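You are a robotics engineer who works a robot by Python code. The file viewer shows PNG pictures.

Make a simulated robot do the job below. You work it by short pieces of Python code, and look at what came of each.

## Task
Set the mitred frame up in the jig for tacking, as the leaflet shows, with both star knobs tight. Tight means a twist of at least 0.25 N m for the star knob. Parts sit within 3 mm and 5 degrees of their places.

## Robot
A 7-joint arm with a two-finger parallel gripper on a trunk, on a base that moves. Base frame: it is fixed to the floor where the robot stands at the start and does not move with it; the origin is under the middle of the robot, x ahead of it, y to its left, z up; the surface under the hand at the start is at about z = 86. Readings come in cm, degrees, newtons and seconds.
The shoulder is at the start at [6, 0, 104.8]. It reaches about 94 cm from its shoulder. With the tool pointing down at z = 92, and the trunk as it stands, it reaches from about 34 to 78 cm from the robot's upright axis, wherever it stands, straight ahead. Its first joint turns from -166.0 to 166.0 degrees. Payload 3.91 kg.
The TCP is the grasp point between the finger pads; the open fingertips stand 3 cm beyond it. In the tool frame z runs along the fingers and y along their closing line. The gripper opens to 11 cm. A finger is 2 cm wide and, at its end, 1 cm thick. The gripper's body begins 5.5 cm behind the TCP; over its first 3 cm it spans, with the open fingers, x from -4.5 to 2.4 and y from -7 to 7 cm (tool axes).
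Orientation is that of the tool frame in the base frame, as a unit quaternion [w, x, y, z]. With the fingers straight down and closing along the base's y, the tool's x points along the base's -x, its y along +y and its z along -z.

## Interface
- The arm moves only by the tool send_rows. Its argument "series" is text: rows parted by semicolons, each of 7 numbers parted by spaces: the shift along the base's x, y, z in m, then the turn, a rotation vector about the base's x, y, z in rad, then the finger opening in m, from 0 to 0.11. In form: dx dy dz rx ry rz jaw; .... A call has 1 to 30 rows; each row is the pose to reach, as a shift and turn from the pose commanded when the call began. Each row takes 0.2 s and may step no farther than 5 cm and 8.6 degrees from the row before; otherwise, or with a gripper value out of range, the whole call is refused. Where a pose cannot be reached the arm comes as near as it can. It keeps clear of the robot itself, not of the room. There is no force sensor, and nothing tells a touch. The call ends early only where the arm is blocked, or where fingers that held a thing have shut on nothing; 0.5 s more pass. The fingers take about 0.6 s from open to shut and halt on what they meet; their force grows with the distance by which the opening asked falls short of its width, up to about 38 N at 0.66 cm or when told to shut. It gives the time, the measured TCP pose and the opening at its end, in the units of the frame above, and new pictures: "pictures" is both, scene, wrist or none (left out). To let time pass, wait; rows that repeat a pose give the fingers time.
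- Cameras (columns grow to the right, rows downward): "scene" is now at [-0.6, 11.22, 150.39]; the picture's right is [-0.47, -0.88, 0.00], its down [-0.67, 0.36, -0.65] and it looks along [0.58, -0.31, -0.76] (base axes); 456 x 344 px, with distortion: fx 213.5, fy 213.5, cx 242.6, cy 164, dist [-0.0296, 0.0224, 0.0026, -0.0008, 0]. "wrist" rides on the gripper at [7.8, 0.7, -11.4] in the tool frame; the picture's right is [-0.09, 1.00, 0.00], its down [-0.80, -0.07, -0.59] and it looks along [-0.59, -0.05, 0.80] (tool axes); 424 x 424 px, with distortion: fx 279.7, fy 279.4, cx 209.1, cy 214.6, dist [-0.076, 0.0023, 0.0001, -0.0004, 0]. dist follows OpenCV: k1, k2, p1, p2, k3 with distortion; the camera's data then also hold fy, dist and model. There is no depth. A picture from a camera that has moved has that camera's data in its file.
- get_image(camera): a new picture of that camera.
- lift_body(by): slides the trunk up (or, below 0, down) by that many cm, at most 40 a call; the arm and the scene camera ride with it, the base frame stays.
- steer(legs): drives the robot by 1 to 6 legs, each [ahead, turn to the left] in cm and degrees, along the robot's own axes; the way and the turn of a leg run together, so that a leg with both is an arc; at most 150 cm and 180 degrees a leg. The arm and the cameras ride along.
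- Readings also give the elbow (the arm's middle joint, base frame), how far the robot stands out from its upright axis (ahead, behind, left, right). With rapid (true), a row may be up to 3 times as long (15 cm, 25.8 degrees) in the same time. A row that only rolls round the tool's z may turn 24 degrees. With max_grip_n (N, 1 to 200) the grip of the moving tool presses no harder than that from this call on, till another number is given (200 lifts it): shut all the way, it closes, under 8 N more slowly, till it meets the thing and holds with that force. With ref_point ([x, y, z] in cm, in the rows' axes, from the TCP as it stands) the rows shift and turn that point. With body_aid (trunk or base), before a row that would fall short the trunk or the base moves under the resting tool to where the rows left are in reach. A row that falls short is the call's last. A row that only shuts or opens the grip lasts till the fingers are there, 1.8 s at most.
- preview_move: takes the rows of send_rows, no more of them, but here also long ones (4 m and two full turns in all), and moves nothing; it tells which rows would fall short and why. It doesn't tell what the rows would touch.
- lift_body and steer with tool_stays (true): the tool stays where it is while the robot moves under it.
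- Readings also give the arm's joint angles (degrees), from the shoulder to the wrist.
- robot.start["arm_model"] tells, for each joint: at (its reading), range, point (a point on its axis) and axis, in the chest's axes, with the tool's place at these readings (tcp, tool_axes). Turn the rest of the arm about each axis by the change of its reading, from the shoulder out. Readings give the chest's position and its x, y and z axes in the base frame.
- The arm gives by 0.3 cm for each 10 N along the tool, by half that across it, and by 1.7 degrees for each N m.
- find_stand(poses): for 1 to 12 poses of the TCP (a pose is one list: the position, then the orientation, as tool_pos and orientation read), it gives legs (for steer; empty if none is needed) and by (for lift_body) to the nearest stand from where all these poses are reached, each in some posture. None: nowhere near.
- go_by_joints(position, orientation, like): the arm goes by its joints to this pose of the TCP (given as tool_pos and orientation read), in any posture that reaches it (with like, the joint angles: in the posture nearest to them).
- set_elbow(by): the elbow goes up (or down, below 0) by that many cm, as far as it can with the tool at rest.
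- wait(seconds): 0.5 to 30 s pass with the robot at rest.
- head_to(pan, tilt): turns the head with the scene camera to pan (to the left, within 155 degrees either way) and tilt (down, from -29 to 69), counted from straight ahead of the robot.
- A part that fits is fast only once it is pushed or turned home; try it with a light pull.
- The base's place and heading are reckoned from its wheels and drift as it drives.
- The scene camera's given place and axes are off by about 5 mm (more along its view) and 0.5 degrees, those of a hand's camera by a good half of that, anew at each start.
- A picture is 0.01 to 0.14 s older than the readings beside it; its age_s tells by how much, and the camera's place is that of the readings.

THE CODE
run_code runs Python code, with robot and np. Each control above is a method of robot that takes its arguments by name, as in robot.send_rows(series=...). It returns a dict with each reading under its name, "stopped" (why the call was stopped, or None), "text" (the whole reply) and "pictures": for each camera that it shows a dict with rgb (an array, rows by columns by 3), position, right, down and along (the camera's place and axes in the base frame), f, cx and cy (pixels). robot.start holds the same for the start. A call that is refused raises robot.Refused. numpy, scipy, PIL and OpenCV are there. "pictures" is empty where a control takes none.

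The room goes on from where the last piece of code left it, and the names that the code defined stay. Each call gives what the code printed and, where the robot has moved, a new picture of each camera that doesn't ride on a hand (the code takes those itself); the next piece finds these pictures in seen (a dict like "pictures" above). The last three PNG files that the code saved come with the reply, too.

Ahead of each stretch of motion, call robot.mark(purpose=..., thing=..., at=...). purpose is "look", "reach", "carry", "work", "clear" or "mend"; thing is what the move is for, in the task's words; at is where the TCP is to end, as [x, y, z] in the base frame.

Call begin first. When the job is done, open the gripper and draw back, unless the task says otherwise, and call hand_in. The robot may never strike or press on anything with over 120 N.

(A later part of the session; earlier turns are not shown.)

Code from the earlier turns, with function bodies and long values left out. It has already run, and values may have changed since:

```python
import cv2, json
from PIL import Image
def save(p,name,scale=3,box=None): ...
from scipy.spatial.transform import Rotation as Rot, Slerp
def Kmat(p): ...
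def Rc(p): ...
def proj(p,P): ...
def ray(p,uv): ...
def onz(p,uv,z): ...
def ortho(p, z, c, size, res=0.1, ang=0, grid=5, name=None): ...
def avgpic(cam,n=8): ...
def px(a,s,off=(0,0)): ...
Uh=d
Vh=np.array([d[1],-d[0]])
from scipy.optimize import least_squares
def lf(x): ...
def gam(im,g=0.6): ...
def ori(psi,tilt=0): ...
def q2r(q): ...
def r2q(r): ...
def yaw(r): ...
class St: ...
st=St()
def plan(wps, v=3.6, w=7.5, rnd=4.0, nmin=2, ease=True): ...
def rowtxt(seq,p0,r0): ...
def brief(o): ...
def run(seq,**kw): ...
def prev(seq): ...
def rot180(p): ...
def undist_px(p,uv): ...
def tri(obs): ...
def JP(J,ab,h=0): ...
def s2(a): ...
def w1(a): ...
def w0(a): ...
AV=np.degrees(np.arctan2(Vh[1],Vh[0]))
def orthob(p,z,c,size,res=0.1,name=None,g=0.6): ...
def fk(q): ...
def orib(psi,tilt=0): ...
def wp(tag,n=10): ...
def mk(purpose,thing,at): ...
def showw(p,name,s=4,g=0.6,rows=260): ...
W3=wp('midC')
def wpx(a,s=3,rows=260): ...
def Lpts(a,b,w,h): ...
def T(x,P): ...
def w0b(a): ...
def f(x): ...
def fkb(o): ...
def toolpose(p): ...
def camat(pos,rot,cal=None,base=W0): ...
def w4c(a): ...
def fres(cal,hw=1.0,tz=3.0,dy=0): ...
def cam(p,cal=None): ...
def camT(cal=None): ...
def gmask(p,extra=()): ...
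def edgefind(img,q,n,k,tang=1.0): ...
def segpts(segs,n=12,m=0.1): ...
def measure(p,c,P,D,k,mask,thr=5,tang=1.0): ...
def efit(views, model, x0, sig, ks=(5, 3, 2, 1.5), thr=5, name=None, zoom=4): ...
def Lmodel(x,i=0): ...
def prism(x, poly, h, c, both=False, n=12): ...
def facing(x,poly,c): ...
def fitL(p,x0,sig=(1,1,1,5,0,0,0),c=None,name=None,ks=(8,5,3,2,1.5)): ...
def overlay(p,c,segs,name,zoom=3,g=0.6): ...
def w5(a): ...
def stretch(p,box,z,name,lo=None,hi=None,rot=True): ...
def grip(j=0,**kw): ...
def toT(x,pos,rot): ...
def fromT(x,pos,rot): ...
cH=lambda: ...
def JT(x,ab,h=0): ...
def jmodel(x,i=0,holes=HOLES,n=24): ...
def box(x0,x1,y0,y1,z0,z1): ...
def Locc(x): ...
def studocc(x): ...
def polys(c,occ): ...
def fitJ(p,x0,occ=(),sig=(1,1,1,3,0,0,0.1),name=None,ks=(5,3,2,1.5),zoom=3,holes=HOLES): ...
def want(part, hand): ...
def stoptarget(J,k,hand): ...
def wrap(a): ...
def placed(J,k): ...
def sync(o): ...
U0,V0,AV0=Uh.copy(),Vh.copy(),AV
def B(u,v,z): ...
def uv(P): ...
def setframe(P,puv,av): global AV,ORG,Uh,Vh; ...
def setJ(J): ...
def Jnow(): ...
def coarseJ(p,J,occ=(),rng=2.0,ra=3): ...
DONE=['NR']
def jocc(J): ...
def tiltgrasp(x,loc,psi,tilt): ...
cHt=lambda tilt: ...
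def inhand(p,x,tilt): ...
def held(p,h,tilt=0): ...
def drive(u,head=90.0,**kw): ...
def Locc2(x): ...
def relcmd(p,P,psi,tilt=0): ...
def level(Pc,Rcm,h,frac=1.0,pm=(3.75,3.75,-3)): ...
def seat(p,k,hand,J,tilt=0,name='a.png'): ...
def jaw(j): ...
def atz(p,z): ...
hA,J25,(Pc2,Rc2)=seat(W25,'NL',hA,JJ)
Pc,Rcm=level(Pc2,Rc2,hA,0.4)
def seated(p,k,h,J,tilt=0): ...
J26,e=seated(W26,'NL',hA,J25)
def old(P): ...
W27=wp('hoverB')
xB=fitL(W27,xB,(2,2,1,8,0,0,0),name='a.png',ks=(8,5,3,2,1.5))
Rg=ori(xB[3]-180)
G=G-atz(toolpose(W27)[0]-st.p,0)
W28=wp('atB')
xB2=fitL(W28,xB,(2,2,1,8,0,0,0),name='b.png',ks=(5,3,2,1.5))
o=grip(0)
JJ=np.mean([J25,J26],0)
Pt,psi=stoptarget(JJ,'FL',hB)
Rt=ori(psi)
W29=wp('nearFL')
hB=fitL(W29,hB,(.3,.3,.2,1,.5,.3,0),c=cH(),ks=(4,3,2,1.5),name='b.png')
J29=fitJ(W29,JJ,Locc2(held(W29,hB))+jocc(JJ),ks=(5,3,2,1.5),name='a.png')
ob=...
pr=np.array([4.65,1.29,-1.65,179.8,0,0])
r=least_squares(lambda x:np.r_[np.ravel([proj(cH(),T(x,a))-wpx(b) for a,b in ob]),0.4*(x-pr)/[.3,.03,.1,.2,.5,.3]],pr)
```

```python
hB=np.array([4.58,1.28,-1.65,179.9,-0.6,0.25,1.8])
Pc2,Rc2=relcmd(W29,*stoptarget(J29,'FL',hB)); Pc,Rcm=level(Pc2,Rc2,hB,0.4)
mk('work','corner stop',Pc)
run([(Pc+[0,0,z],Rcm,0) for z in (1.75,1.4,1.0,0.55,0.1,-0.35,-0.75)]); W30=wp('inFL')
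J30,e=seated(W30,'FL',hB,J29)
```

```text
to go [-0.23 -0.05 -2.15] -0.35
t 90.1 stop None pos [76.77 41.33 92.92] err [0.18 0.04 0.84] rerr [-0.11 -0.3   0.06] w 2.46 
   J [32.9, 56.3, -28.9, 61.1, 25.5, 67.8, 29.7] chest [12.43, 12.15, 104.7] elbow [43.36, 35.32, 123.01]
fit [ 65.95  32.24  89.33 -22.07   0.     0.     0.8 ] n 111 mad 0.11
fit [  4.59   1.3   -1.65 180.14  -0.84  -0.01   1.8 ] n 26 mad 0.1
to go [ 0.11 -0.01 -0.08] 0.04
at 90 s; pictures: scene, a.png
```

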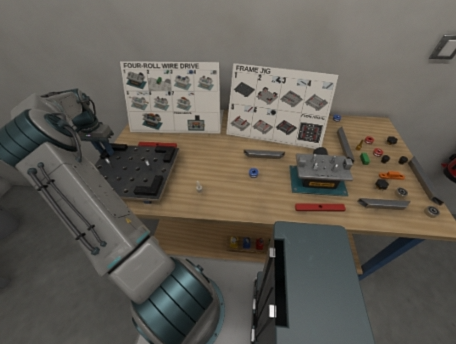

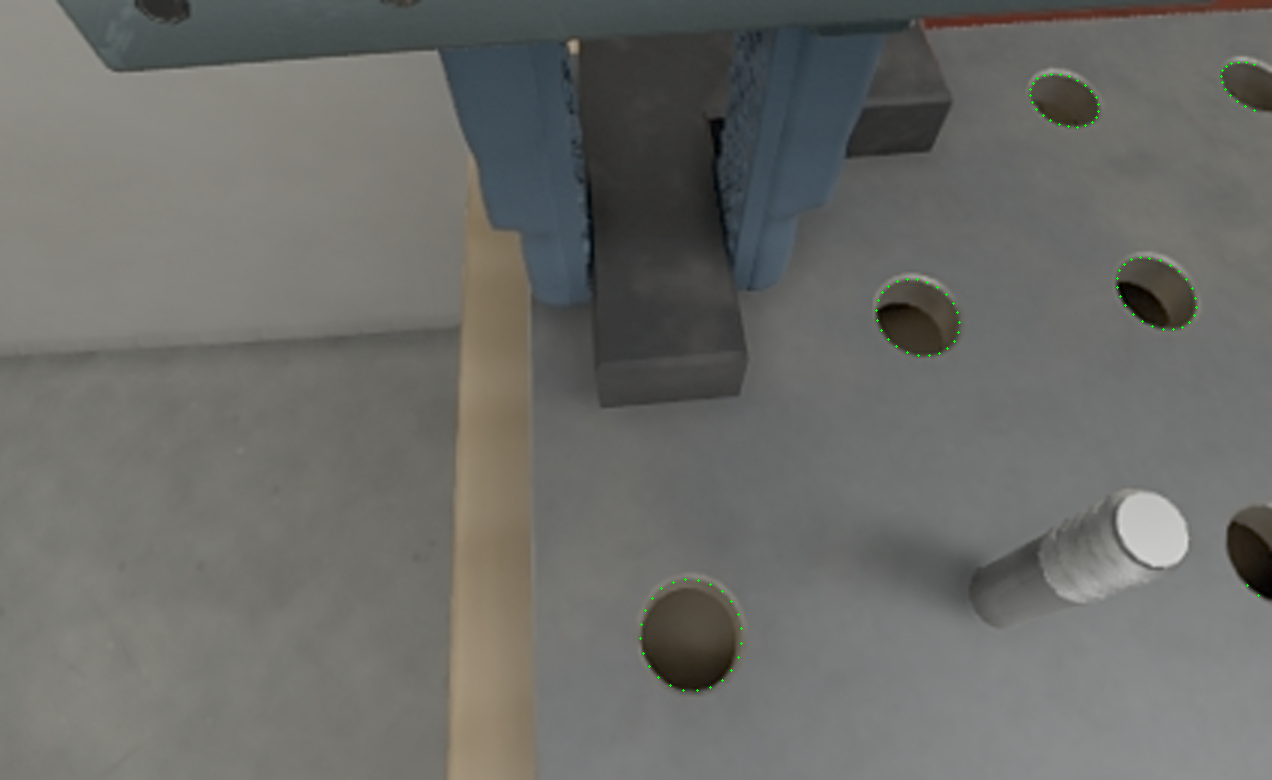

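```python
DONE.append('FL'); JJ=np.mean([J25,J26,J29,J30],0); setJ(JJ)
mk('clear','corner stop',atz(Pc,100))
run([(Pc+[0,0,-0.15],Rcm,0),(Pc+[0,0,-0.15],Rcm,4.6)])
mk('reach','long mitred tube',B(-28.9,67.5,90))
def baseu(): return uv(st.last['robot x, y, heading'][:2])[0]
D=baseu()+12
run(plan([(atz(Pc,101),None,4.6),(B(-28.9+D,66.5,103),orib(0),4.6)],rnd=5))
S6=avgpic('scene')
drive(-12,90); W31=wp('hoverT3'); showw(W31,'a.png',3); save(gam(S6['rgbf']),'b.png',7,(65,125,215,215))
```

```text
drift [-0.3  -0.02] -0.29 base uv [15.72  7.45] heading 89.7
t 90.8 stop None pos [76.57 41.25 92.66] err [-0.02 -0.04 -0.02] rerr [-0.11 -0.3   0.06] w 4.59 
   J [32.8, 56.1, -28.9, 61.8, 25.5, 67.4, 29.5] chest [12.46, 12.16, 104.8] elbow [43.36, 35.32, 123.01]
t 96.1 stop None pos [ 60.84 -26.15 102.93] err [-0.01  0.01 -0.07] rerr [0.25 0.07 0.23] w 4.59 
   J [94.5, 47.5, -33.8, 62.4, 25.1, 76.9, -35.4] chest [12.48, 12.14, 104.84] elbow [40.68, 2.3, 128.45]
base uv [-11.03   6.83] heading 89.9 tool uv [-28.39  66.55] 0.4 [25.0, 25.5, 25.8, 64.8]
t 98.2 stop None pos [ 50.65 -51.33 102.88] err [-0.    0.05 -0.03] rerr [0.25 0.07 0.02] w 4.59 
   J [94.4, 47.5, -33.9, 62.5, 25.1, 76.8, -35.4] chest [2.1, -13.33, 104.84] elbow [30.31, -23.07, 128.54]
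at 98 s; pictures: scene, a.png, b.png
```

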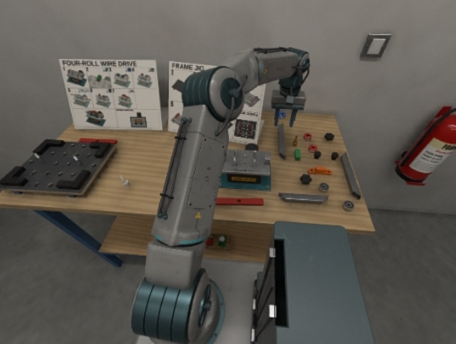

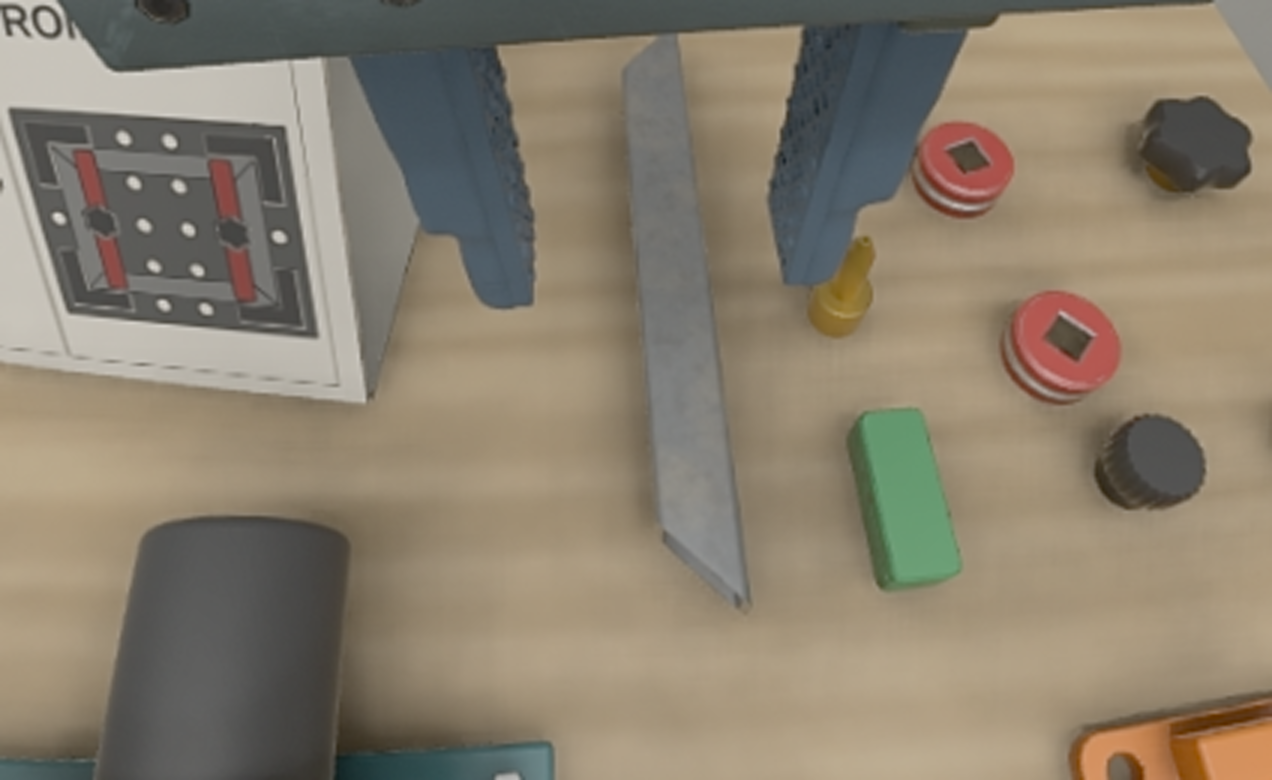

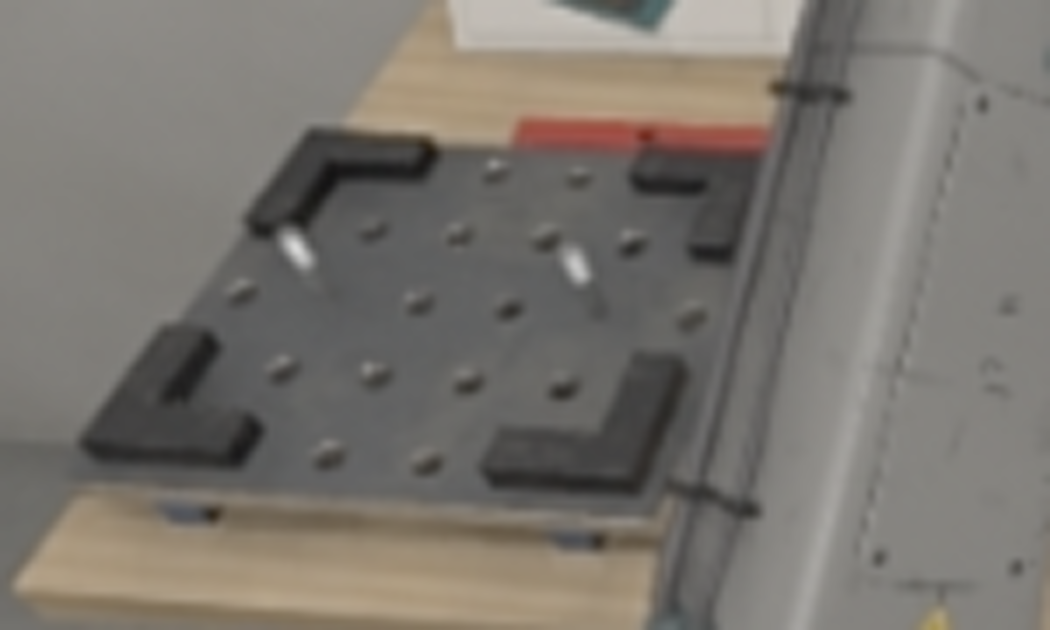

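```python
def TP(L,w): return np.array([[-L/2,-w/2],[L/2,-w/2],[L/2-w,w/2],[-L/2+w,w/2]])
def Tpts(L,w,h): t=TP(L,w); return np.r_[np.c_[t,np.zeros(4)],np.c_[t,np.full(4,-h)]]
c3=cam(W3); ob={0:(1093,412),1:(691,240),2:(707,291),3:(1011,431),6:(708,328),7:(1000,464),4:(1075,447)}
r=least_squares(lambda x:np.ravel([proj(c3,T(np.r_[x[:2],86+x[5],x[2],0,0],Tpts(*x[3:6]))[i])-wpx(q) for i,q in ob.items()]),[60,-17,68,17.4,2.5,2.0]); print(r.x,r.fun); T1old=r.x.copy()
c=cam(W31); ob={0:(749,604),2:(623,71),3:(664,530),1:(678,22)}
r=least_squares(lambda x:np.ravel([proj(c,T(np.r_[x[:2],88,x[2],0,0],Tpts(x[3],2.5,2))[i])-wpx(q) for i,q in ob.items()]),[55,-53,-22,22.4]); print(r.x,r.fun)
def fitT(p,x0,sig=(1,1,0,5,0,0,0,0),c=None,name=None,ks=(8,5,3,2,1.5),h=2.0,occ=(),thr=4):
    c=cam(p) if c is None else c; x0=np.array(x0,float); fa=facing(x0,TP(x0[6],x0[7]),c)
    return efit([(p,c,gmask(p,polys(c,occ)))],lambda x,i:prism(x,TP(x[6],x[7]),h,fa,n=24),x0,sig,ks,thr=thr,name=name,zoom=3)
xT3=fitT(W31,np.r_[r.x[:2],88,r.x[2],0,0,r.x[3],2.5],(1,1,0,5,0,0,1,.3),name='a.png',ks=(3,2,1.5)); print(uv(xT3[:3]))
stretch(W31,(195,320,285,380),12,'b.png'); stretch(W3,(220,232,375,328),8,'c.png')
```

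```text
[ 60.32 -18.76  68.09  17.19   2.3    2.23] [ 0.14 -0.1   0.39  0.42 -0.62 -0.5  -0.89 -0.17  0.15  0.38  0.6  -0.29  0.3   0.35]
[ 55.81 -54.81 -22.47  22.61] [-1.83 -1.75 -0.06  0.3   1.83  2.01  0.18 -0.35]
fit [ 56.03 -54.81  88.   -22.55   0.     0.    22.49   2.23] n 69 mad 0.18
[-29.53  72.82]
at 98 s; pictures: a.png, b.png, c.png
```

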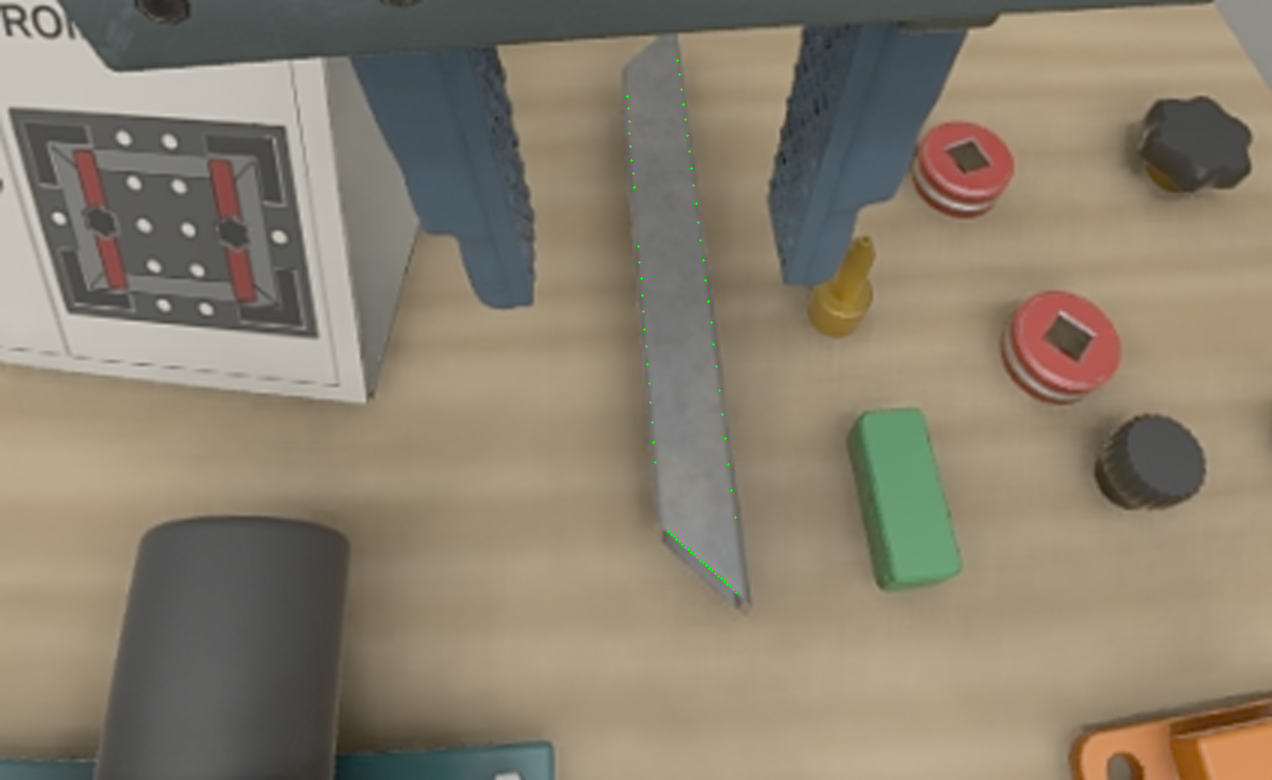

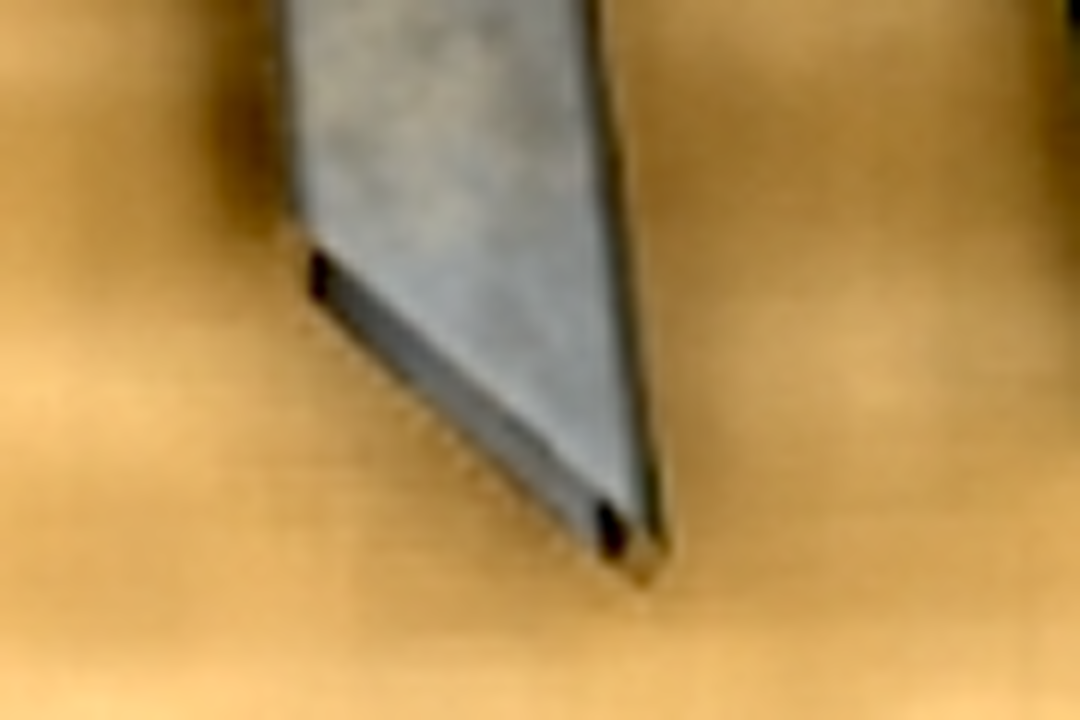

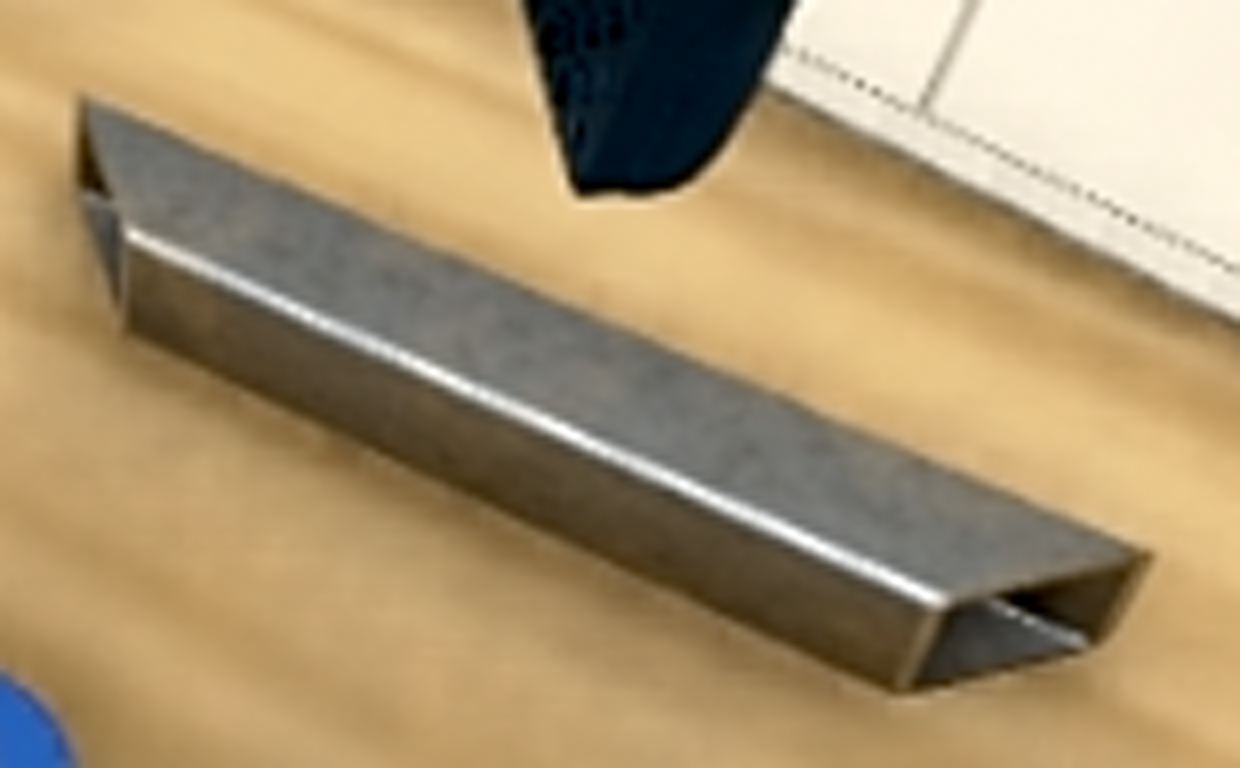

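```python
x0=xT3.copy(); x0[2]=88.4; x0[:2]-=0.2*Vh; x0[6]=22.2
xT3=fitT(W31,x0,(1,1,0,5,0,0,1,.3),ks=(3,2,1.5),h=2.4)
G=T(xT3,[-4.2,0,1.4]); Rg=ori(xT3[3]); G=G-atz(toolpose(W31)[0]-st.p,0)
mk('reach','long mitred tube',G)
run(plan([(G+[0,0,5],Rg,4.4),(G,Rg,4.4)],v=2.6)); W32=wp('atT3')
xT3b=fitT(W32,xT3,(1,1,0,5,0,0,0,.3),h=2.4,name='a.png',ks=(5,3,2,1.5))
```

```text
fit [ 55.87 -54.7   88.4  -22.52   0.     0.    22.2    2.2 ] n 69 mad 0.18
t 100.3 stop None pos [ 51.82 -53.15  89.84] err [-0.13 -0.04  0.04] rerr [ 0.25  0.07 -0.21] w 4.59 
   J [96.7, 58.2, -30.3, 63.5, 28.3, 65.3, -36.0] chest [2.11, -13.32, 104.84] elbow [33.07, -25.49, 122.03]
fit [ 55.65 -54.66  88.4  -22.53   0.     0.    22.2    2.46] n 45 mad 0.24
at 100 s; pictures: scene, a.png
```

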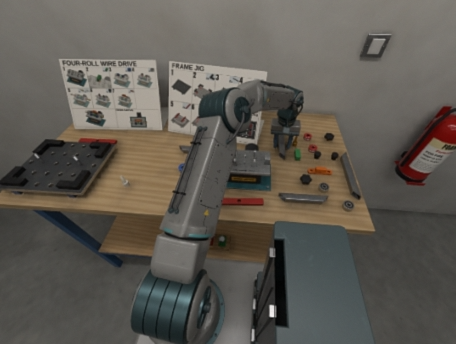

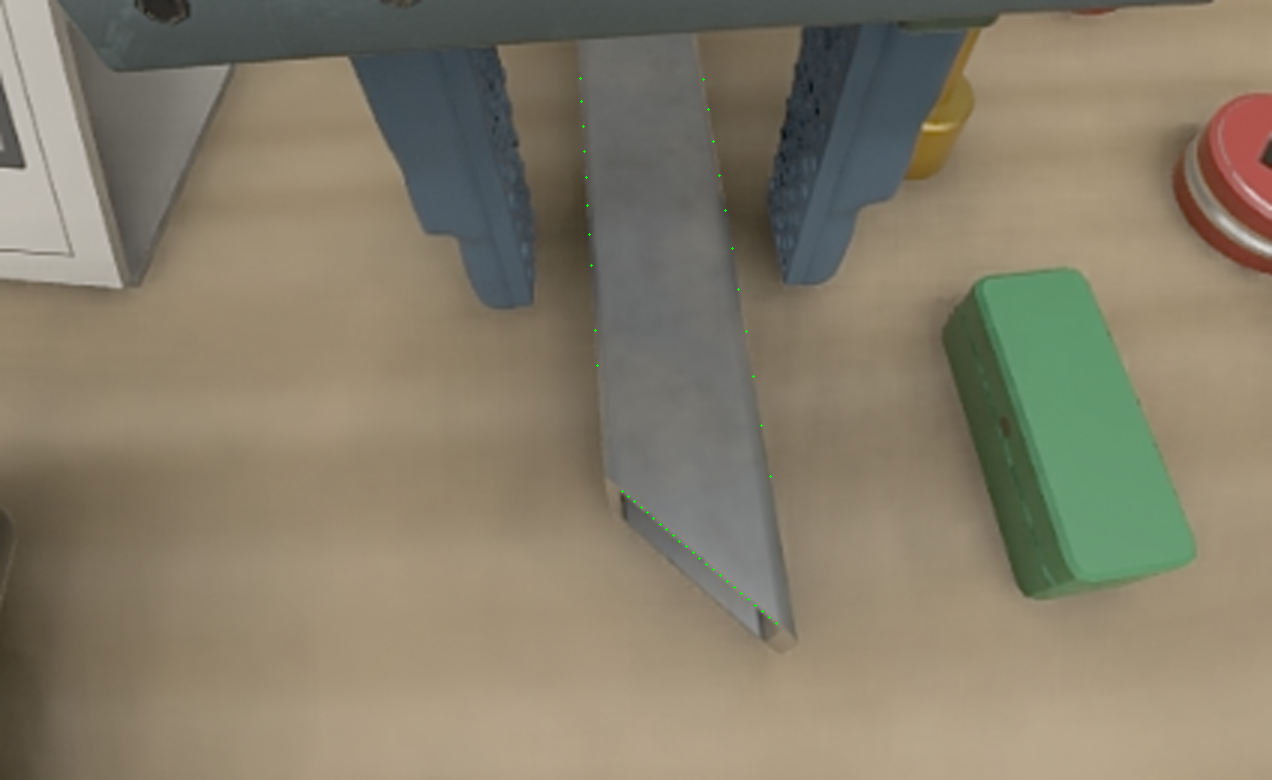

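```python
o=grip(0); assert 2.2<o['width']<2.7
mk('carry','long mitred tube',B(51,56.7,93.3))
D=12-baseu()
run(plan([(atz(st.p,97),None,0),(B(-28.5,58,104.5),orib(2)),(B(51-D,56.5,101.2),orib(90))],rnd=4))
if not st.last['stopped']:
    drive(12,89.5); W33=wp('atjigT3'); showw(W33,'a.png',3)
```

```text
t 100.8 stop None pos [ 51.84 -53.14  89.88] err [-0.11 -0.03  0.08] rerr [ 0.22 -0.04 -0.21] w 2.43 
   J [96.7, 58.2, -30.3, 63.5, 28.3, 65.4, -36.0] chest [2.1, -13.32, 104.84] elbow [33.12, -25.46, 122.05]
t 106.0 stop None pos [ 62.43   4.81 100.99] err [-0.14  0.2  -0.21] rerr [-0.06  0.1  -0.14] w 2.43 
   J [49.9, 37.7, -9.4, 77.1, 6.3, 65.7, -59.9] chest [1.96, -13.19, 104.74] elbow [29.67, -0.23, 132.4]
base uv [11.73  7.06] heading 89.6 tool uv [50.7 56.7] 89.4 [44.7, 25.3, 25.8, 54.8]
t 108.0 stop None pos [ 71.35  25.58 101.08] err [ 0.03 -0.01  0.04] rerr [ 0.03  0.16 -0.  ] w 2.43 
   J [50.0, 37.6, -9.4, 77.2, 6.3, 65.7, -59.9] chest [10.76, 8.1, 104.67] elbow [38.1, 20.89, 132.37]
at 108 s; pictures: scene, a.png
```

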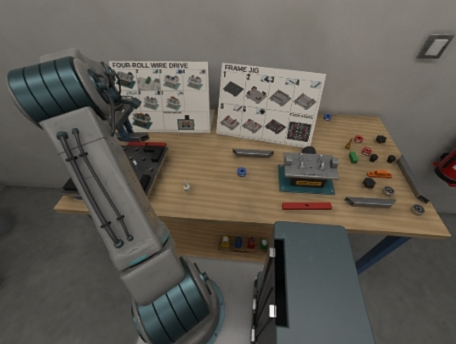

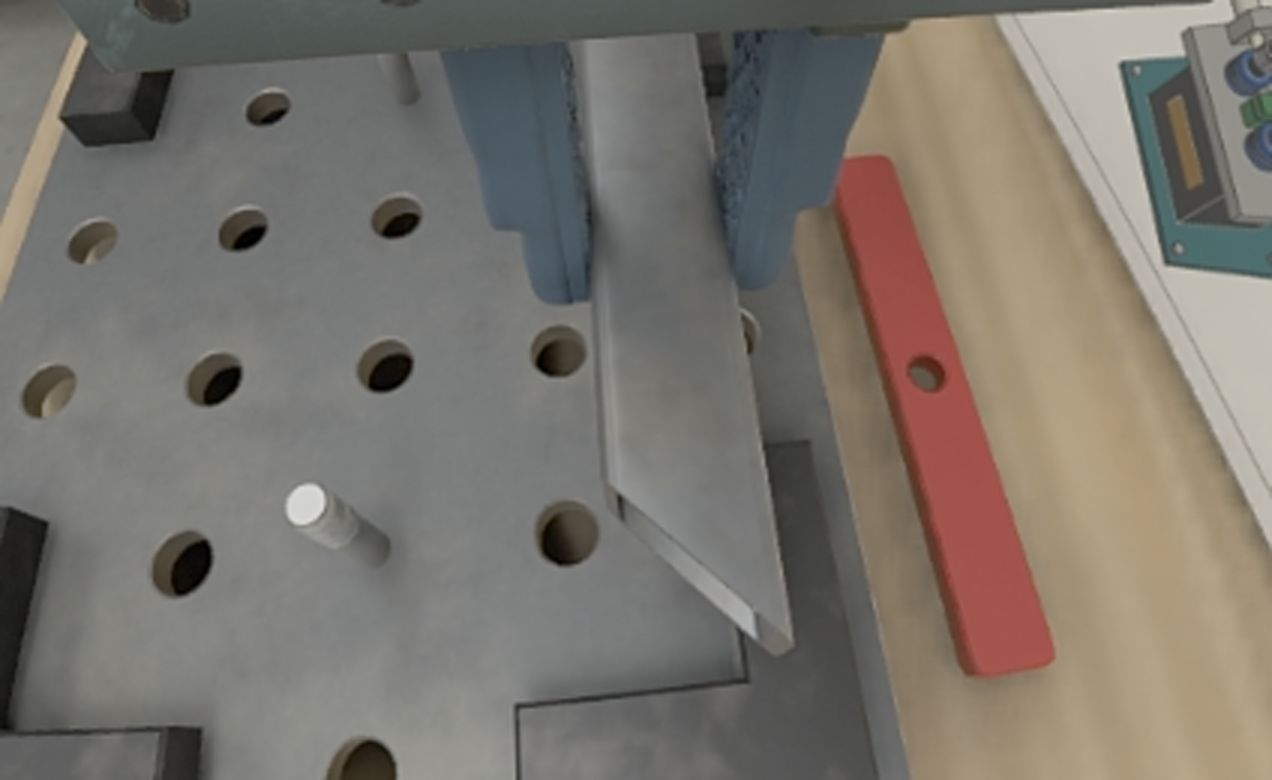

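```python
def tubesegs(x,c,xr,bottom=True):
    L,w,h=x[6],2.5,2.5; rr=0.3; e=Rot.from_euler('ZYX',xr[3:6],degrees=True).inv().apply(c['position']-xr[:3]); segs=[]
    xe=lambda y,s: s*(L/2-(y+w/2))
    for s in (-1,1):
        segs.append([[xe(-0.9,s),-0.9,0],[xe(0.9,s),0.9,0]])
        if bottom and (e[0]-xe(0,s))*s+e[1]>0.12*e[2]: segs.append([[xe(-0.8,s),-0.8,-h+0.1],[xe(0.8,s),0.8,-h+0.1]])
    for s in (-1,1):
        zc=-h+rr if s*e[1]>w/2 else -rr; cy=s*(w/2-rr); d=np.array([e[1]-cy,e[2]-zc]); d/=np.linalg.norm(d); n=s*np.array([d[1],-d[0]])
        y,z=cy+rr*n[0],zc+rr*n[1]; a,b=np.array([xe(y,-1),y,z]),np.array([xe(y,1),y,z])
        for k in range(4): segs.append([a+(b-a)*k/4,a+(b-a)*(k+1)/4])
    return T(x,np.reshape(segs,(-1,3))).reshape(-1,2,3)
def fitT(p,x0,sig=(1,1,0,5,0,0,0),c=None,name=None,ks=(5,3,2,1.5),occ=(),thr=3,bottom=False,mask=None):
    c=cam(p) if c is None else c; x0=np.array(x0,float)[:7]
    return efit([(p,c,gmask(p,polys(c,occ)) if mask is None else mask)],lambda x,i:segpts(tubesegs(x,c,x0,bottom),12,0.05),x0,sig,ks,thr=thr,name=name,zoom=3)
x=fitT(W3,np.r_[T1old[:2]-[0.2,0],88.48,T1old[2],0,0,17.2],(1,1,0,5,0,0,1),ks=(2,1.5,1.5),name='b.png')
x=fitT(W3,x,(1,1,0.3,5,0,0,1),ks=(1.5,1.5),bottom=True)
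m=gmask(W31); m[235:247,190:225]=1
x=fitT(W31,np.r_[xT3b[:2],88.48,xT3b[3:7]],(1,1,0,5,0,0,1),ks=(3,2,1.5),mask=m,name='c.png')
xT3c=fitT(W32,np.r_[xT3b[:2],88.48,xT3b[3:7]],(1,1,0.3,5,0,0,0),ks=(3,2,1.5))
hT=inhand(W32,xT3c,0); print(hT)
hT=fitT(W33,hT,(1,1,0.1,2,0.5,0,0),c=cH(),ks=(3,2,1.5),name='a.png')
def Tocc(x): return [T(x,Tpts(x[6],2.5,2.5))]
occ=Tocc(held(W33,hT))
Jc=coarseJ(W33,Jnow(),occ+jocc(Jnow()),1.5,2); J33=fitJ(W33,Jc,occ+jocc(Jc),ks=(3,2,1.5)); setJ(J33)
```

```text
fit [ 60.22 -18.68  88.48  68.24   0.     0.    17.54] n 118 mad 0.07
fit [ 60.37 -18.71  88.29  68.25   0.     0.    17.56] n 141 mad 0.07
fit [ 55.72 -54.69  88.48 -22.49   0.     0.    22.35] n 88 mad 0.27
fit [ 55.6  -54.66  88.5  -22.59   0.     0.    22.2 ] n 53 mad 0.17
[ 4.02 -0.   -1.34  0.13 -0.16 -0.21 22.2 ]
fit [ 4.   -0.14 -2.24 -0.49  2.51 -0.21 22.2 ] n 51 mad 0.18
coarse 6179 0.0 -0.125 0.0
fit [ 65.89  32.26  89.33 -21.86   0.     0.     0.8 ] n 251 mad 0.11
drift [-0.25 -0.22] -0.14 base uv [11.88  6.97] heading 89.5
at 108 s; pictures: b.png, c.png, a.png
```

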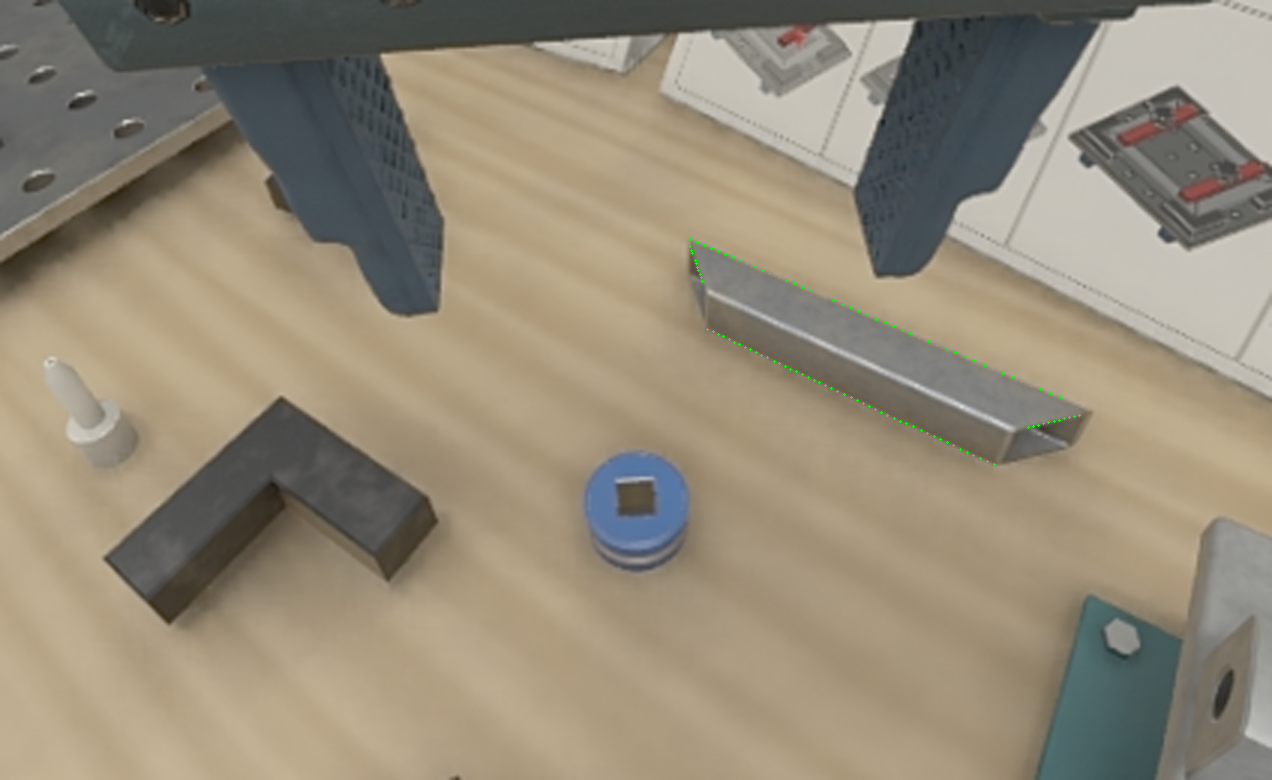

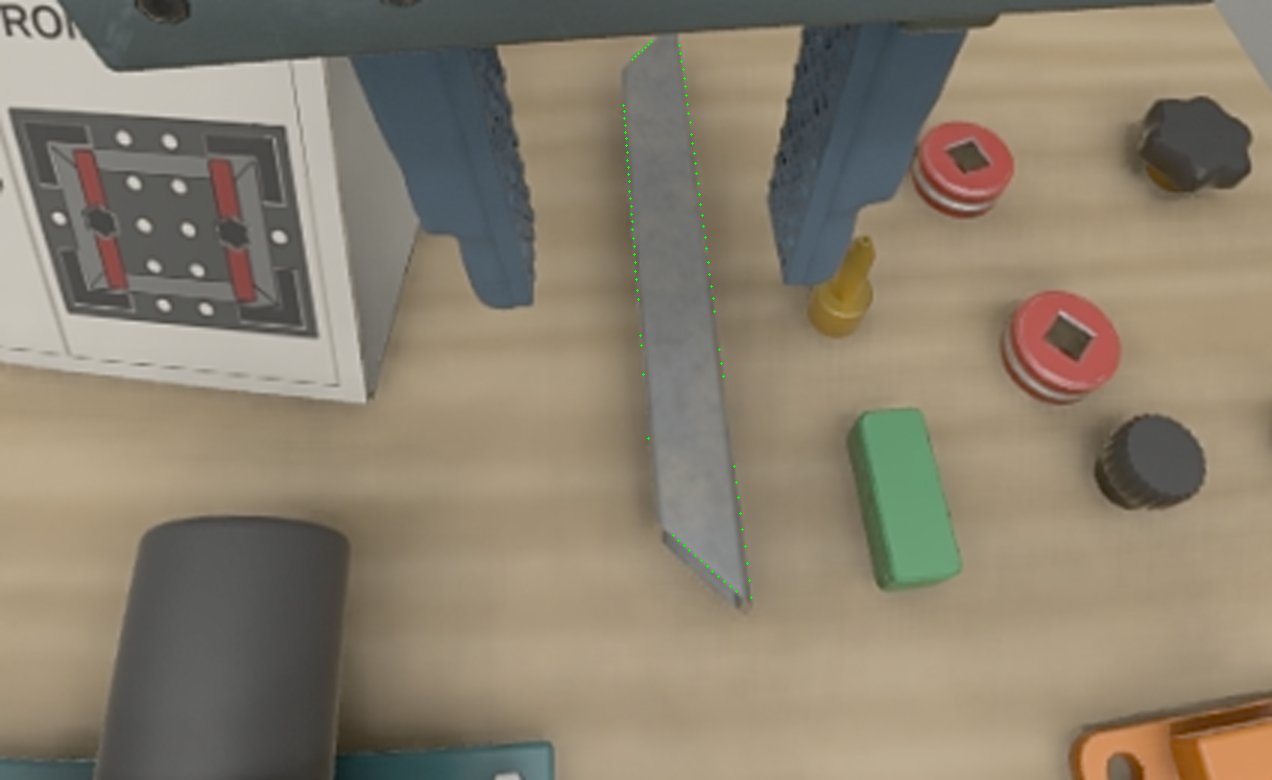

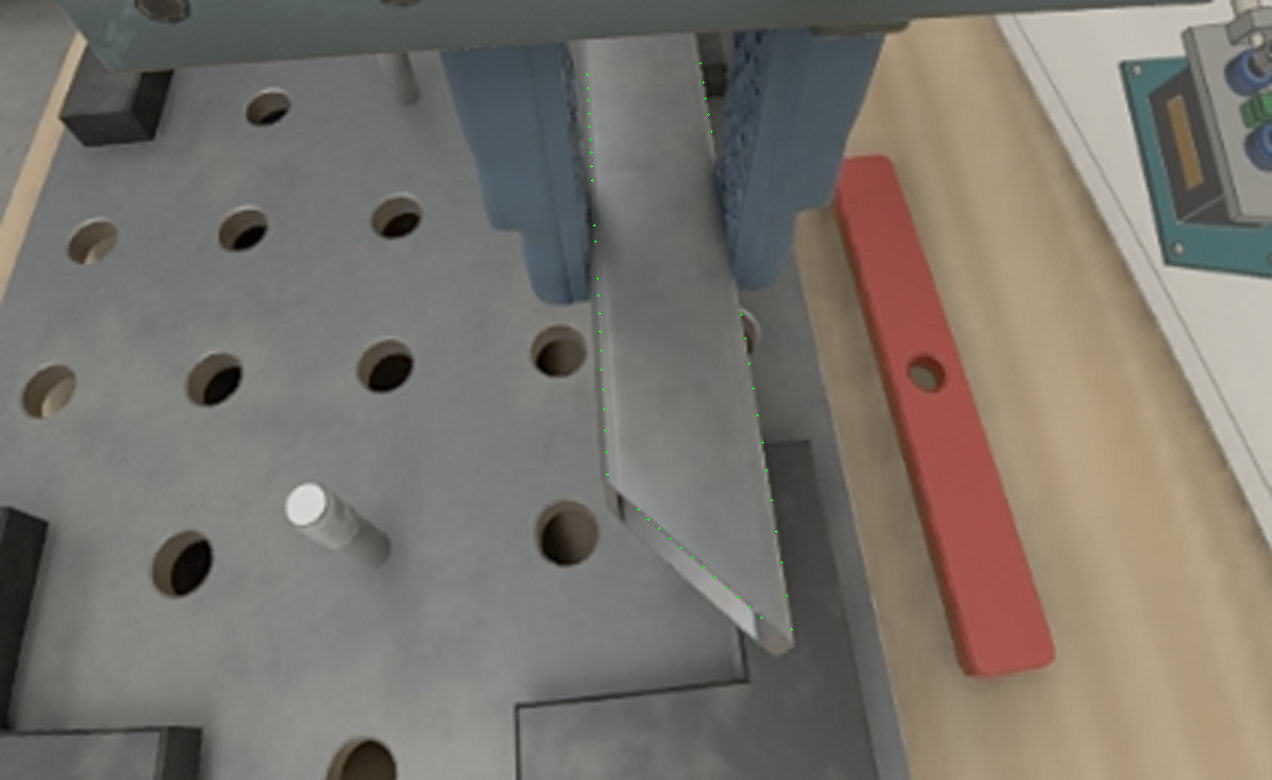

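```python
stretch(W33,(185,310,285,400),11,'a.png'); stretch(W32,(185,310,285,400),11,'b.png')
for z in (-1.34,-1.6,-3.6): print(z,onz(cH(),wpx([[794,641],[780,656],[603,478],[620,492],[757,609]]),z)[:,:2].ravel())
# leaflet top view again from W31
hp=wpx([[123.5,137.5],[169.5,141],[134.5,182.5],[179,186],[144.5,225.5],[188.5,229.5],[154,266],[197.5,270],[164,305],[206,309],[59,218],[279.5,237]])
hq=np.array([[-2.5,-10],[2.5,-10],[-2.5,-5],[2.5,-5],[-2.5,0],[2.5,0],[-2.5,5],[2.5,5],[-2.5,10],[2.5,10],[-12.5,0],[12.5,0]])
Hh,_=cv2.findHomography(hq,undist_px(W31,hp))
X,Y=np.meshgrid((np.arange(1080)-540)/34,(np.arange(900)-450)/34)
n=np.dstack([X,Y,np.ones_like(X)])@Hh.T; n/=n[...,2:]
m=proj(W31,W31['position']+n@Rc(W31)).astype(np.float32)
Image.fromarray(cv2.remap(gam(W31['rgbf']*1.6),m[...,0],m[...,1],cv2.INTER_CUBIC)).save('c.png')
```

```text
-1.34 [-7.03 -1.19 -7.19 -0.97 -4.65  1.23 -4.87  0.99 -6.59 -0.76]
-1.6 [-7.02 -1.23 -7.18 -1.01 -4.59  1.24 -4.81  1.   -6.57 -0.79]
-3.6 [-6.89 -1.56 -7.08 -1.3  -4.09  1.29 -4.35  1.01 -6.37 -1.05]
at 108 s; pictures: a.png, b.png, c.png
```

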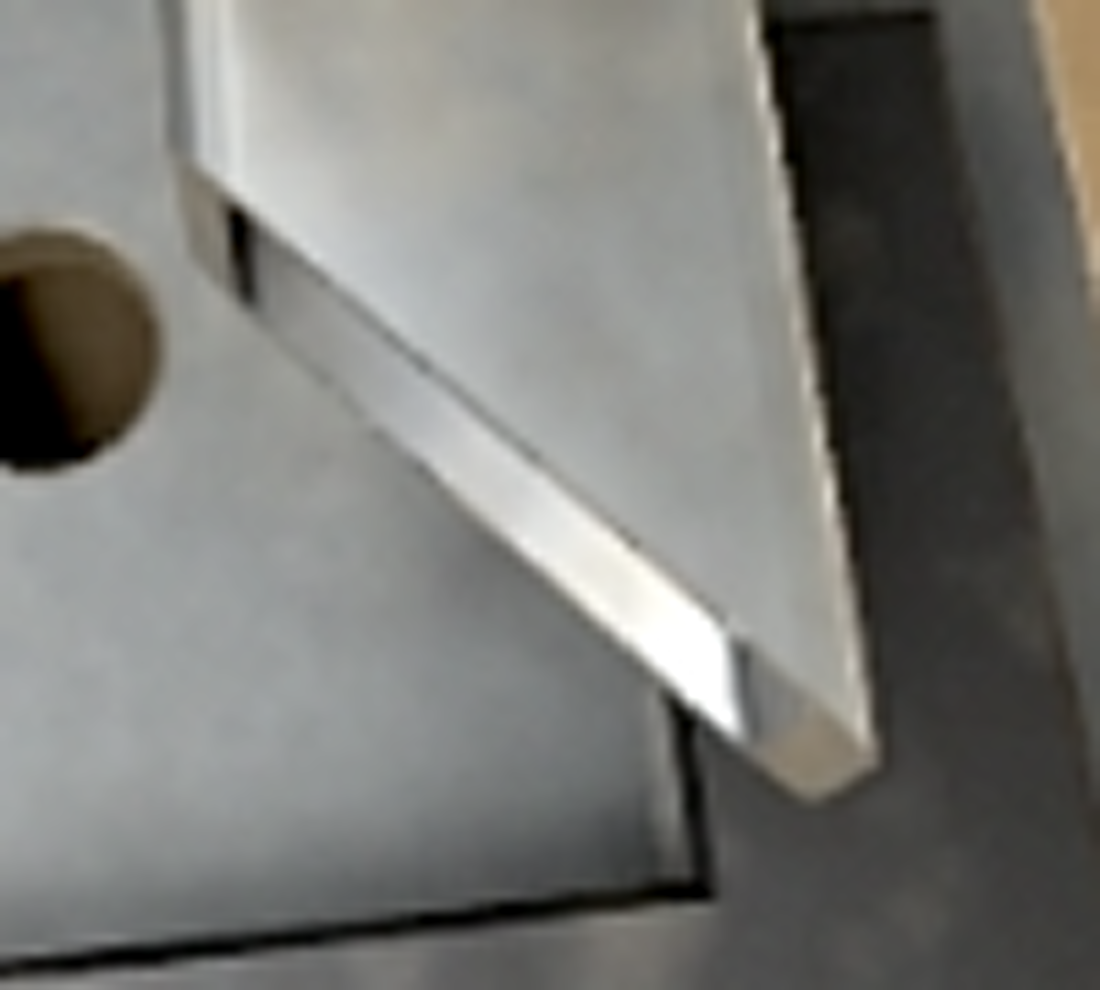

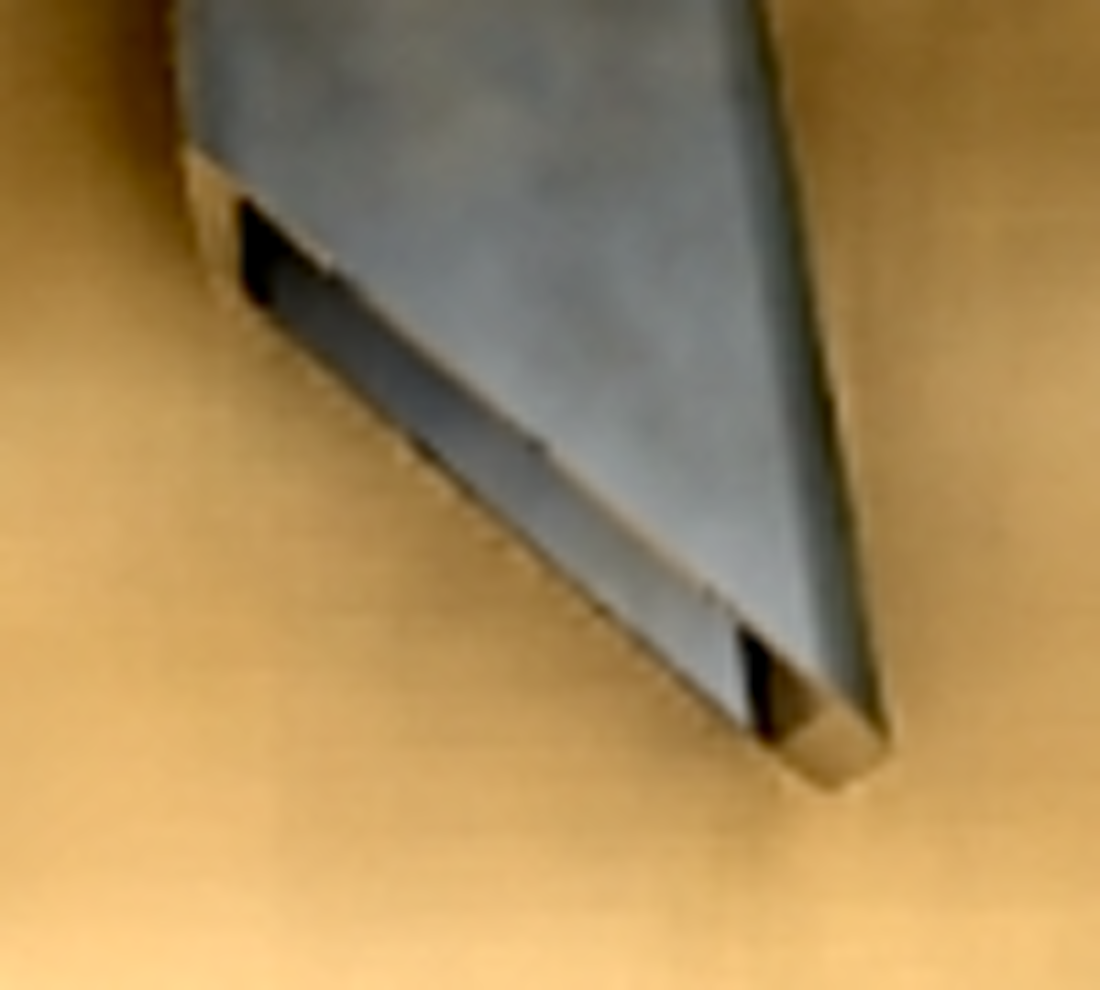

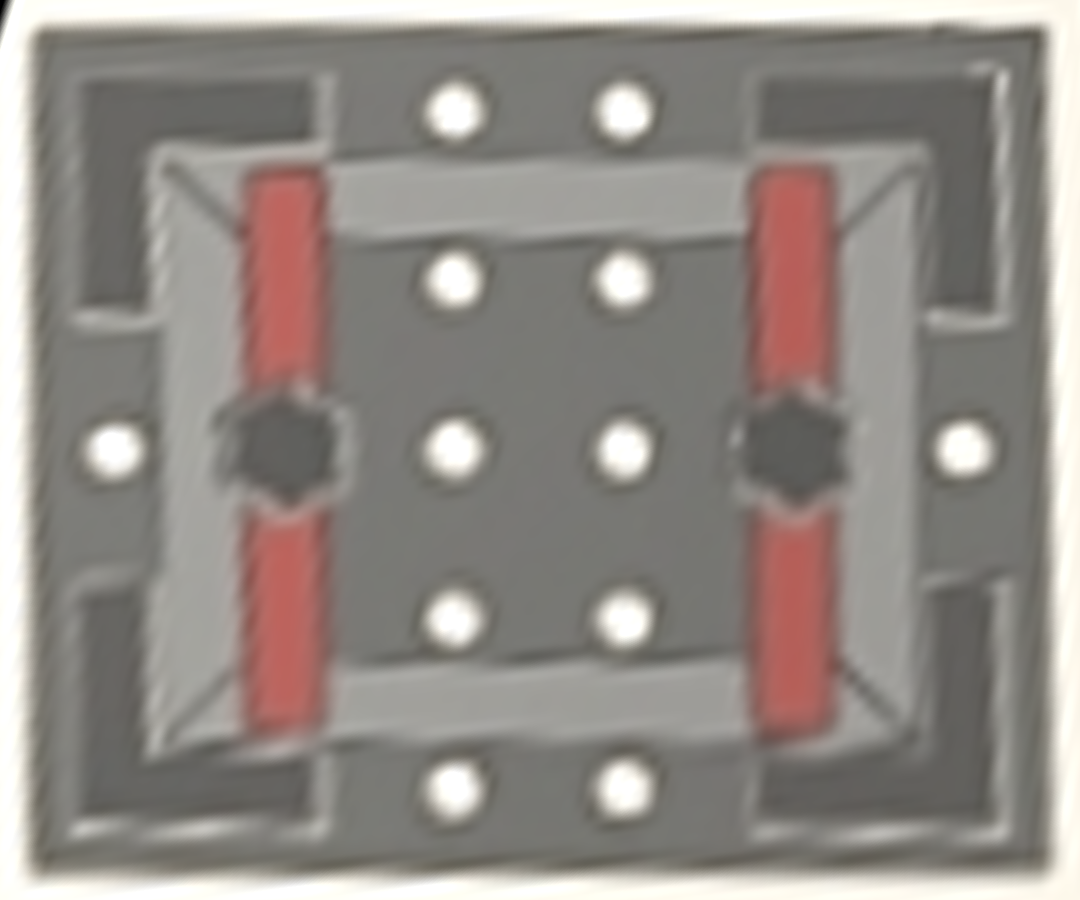

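```python
hT=np.array([-7.06+11.2,0.03,-1.34,-0.05,0,0,22.4])
SIDE={'far':(0,7.47,90),'near':(0,-7.47,-90),'left':(9.97,0,180),'right':(-9.97,0,0)}
def tubeplace(J,k): a,b,t=SIDE[k]; return np.r_[JT(J,[a,b],0.12+2.5),J[3]+t,0,0,22.4 if a==0 else 17.4]
def tubetarget(J,k,h): return want(tubeplace(J,k),h)
Pc,Rcm=relcmd(W33,*tubetarget(J33,'far',hT)); V3=np.r_[Vh,0]; U3=np.r_[Uh,0]
mk('carry','long mitred tube',Pc)
run(plan([(Pc+[0,0,2.3]-0.15*V3,Rcm)],v=2.2)); W34=wp('nearT3')
J34=fitJ(W34,J33,Tocc(held(W34,hT))+jocc(J33),ks=(4,3,2,1.5),name='a.png'); Pc2,Rc2=relcmd(W34,*tubetarget(J34,'far',hT)); print(Pc,Pc2)
x=fitL(W33,placed(J33,'FR'),(.3,.3,0,0,0,0,0),ks=(2,1.5)); print(uv(x[:3])-uv(placed(J33,'FR')[:3]))
```

```text
to go [-0.06  0.06 -7.76] 0.92
t 109.5 stop None pos [71.13 25.81 95.43] err [ 0.    0.1  -0.15] rerr [0.03 0.16 0.06] w 2.43 
   J [50.2, 40.7, -8.6, 81.3, 6.7, 58.5, -61.0] chest [10.77, 8.09, 104.67] elbow [39.66, 21.11, 131.11]
fit [ 65.93  32.27  89.27 -21.89   0.     0.     0.8 ] n 160 mad 0.13
to go [ 0.18 -0.16 -2.22] -0.1
[71.27 25.65 93.28] [71.3  25.55 93.36]
fit [71.25 15.25 91.25 68.14  0.    0.    1.8 ] n 39 mad 0.17
[-0.04  0.05]
at 109 s; pictures: scene, a.png
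```

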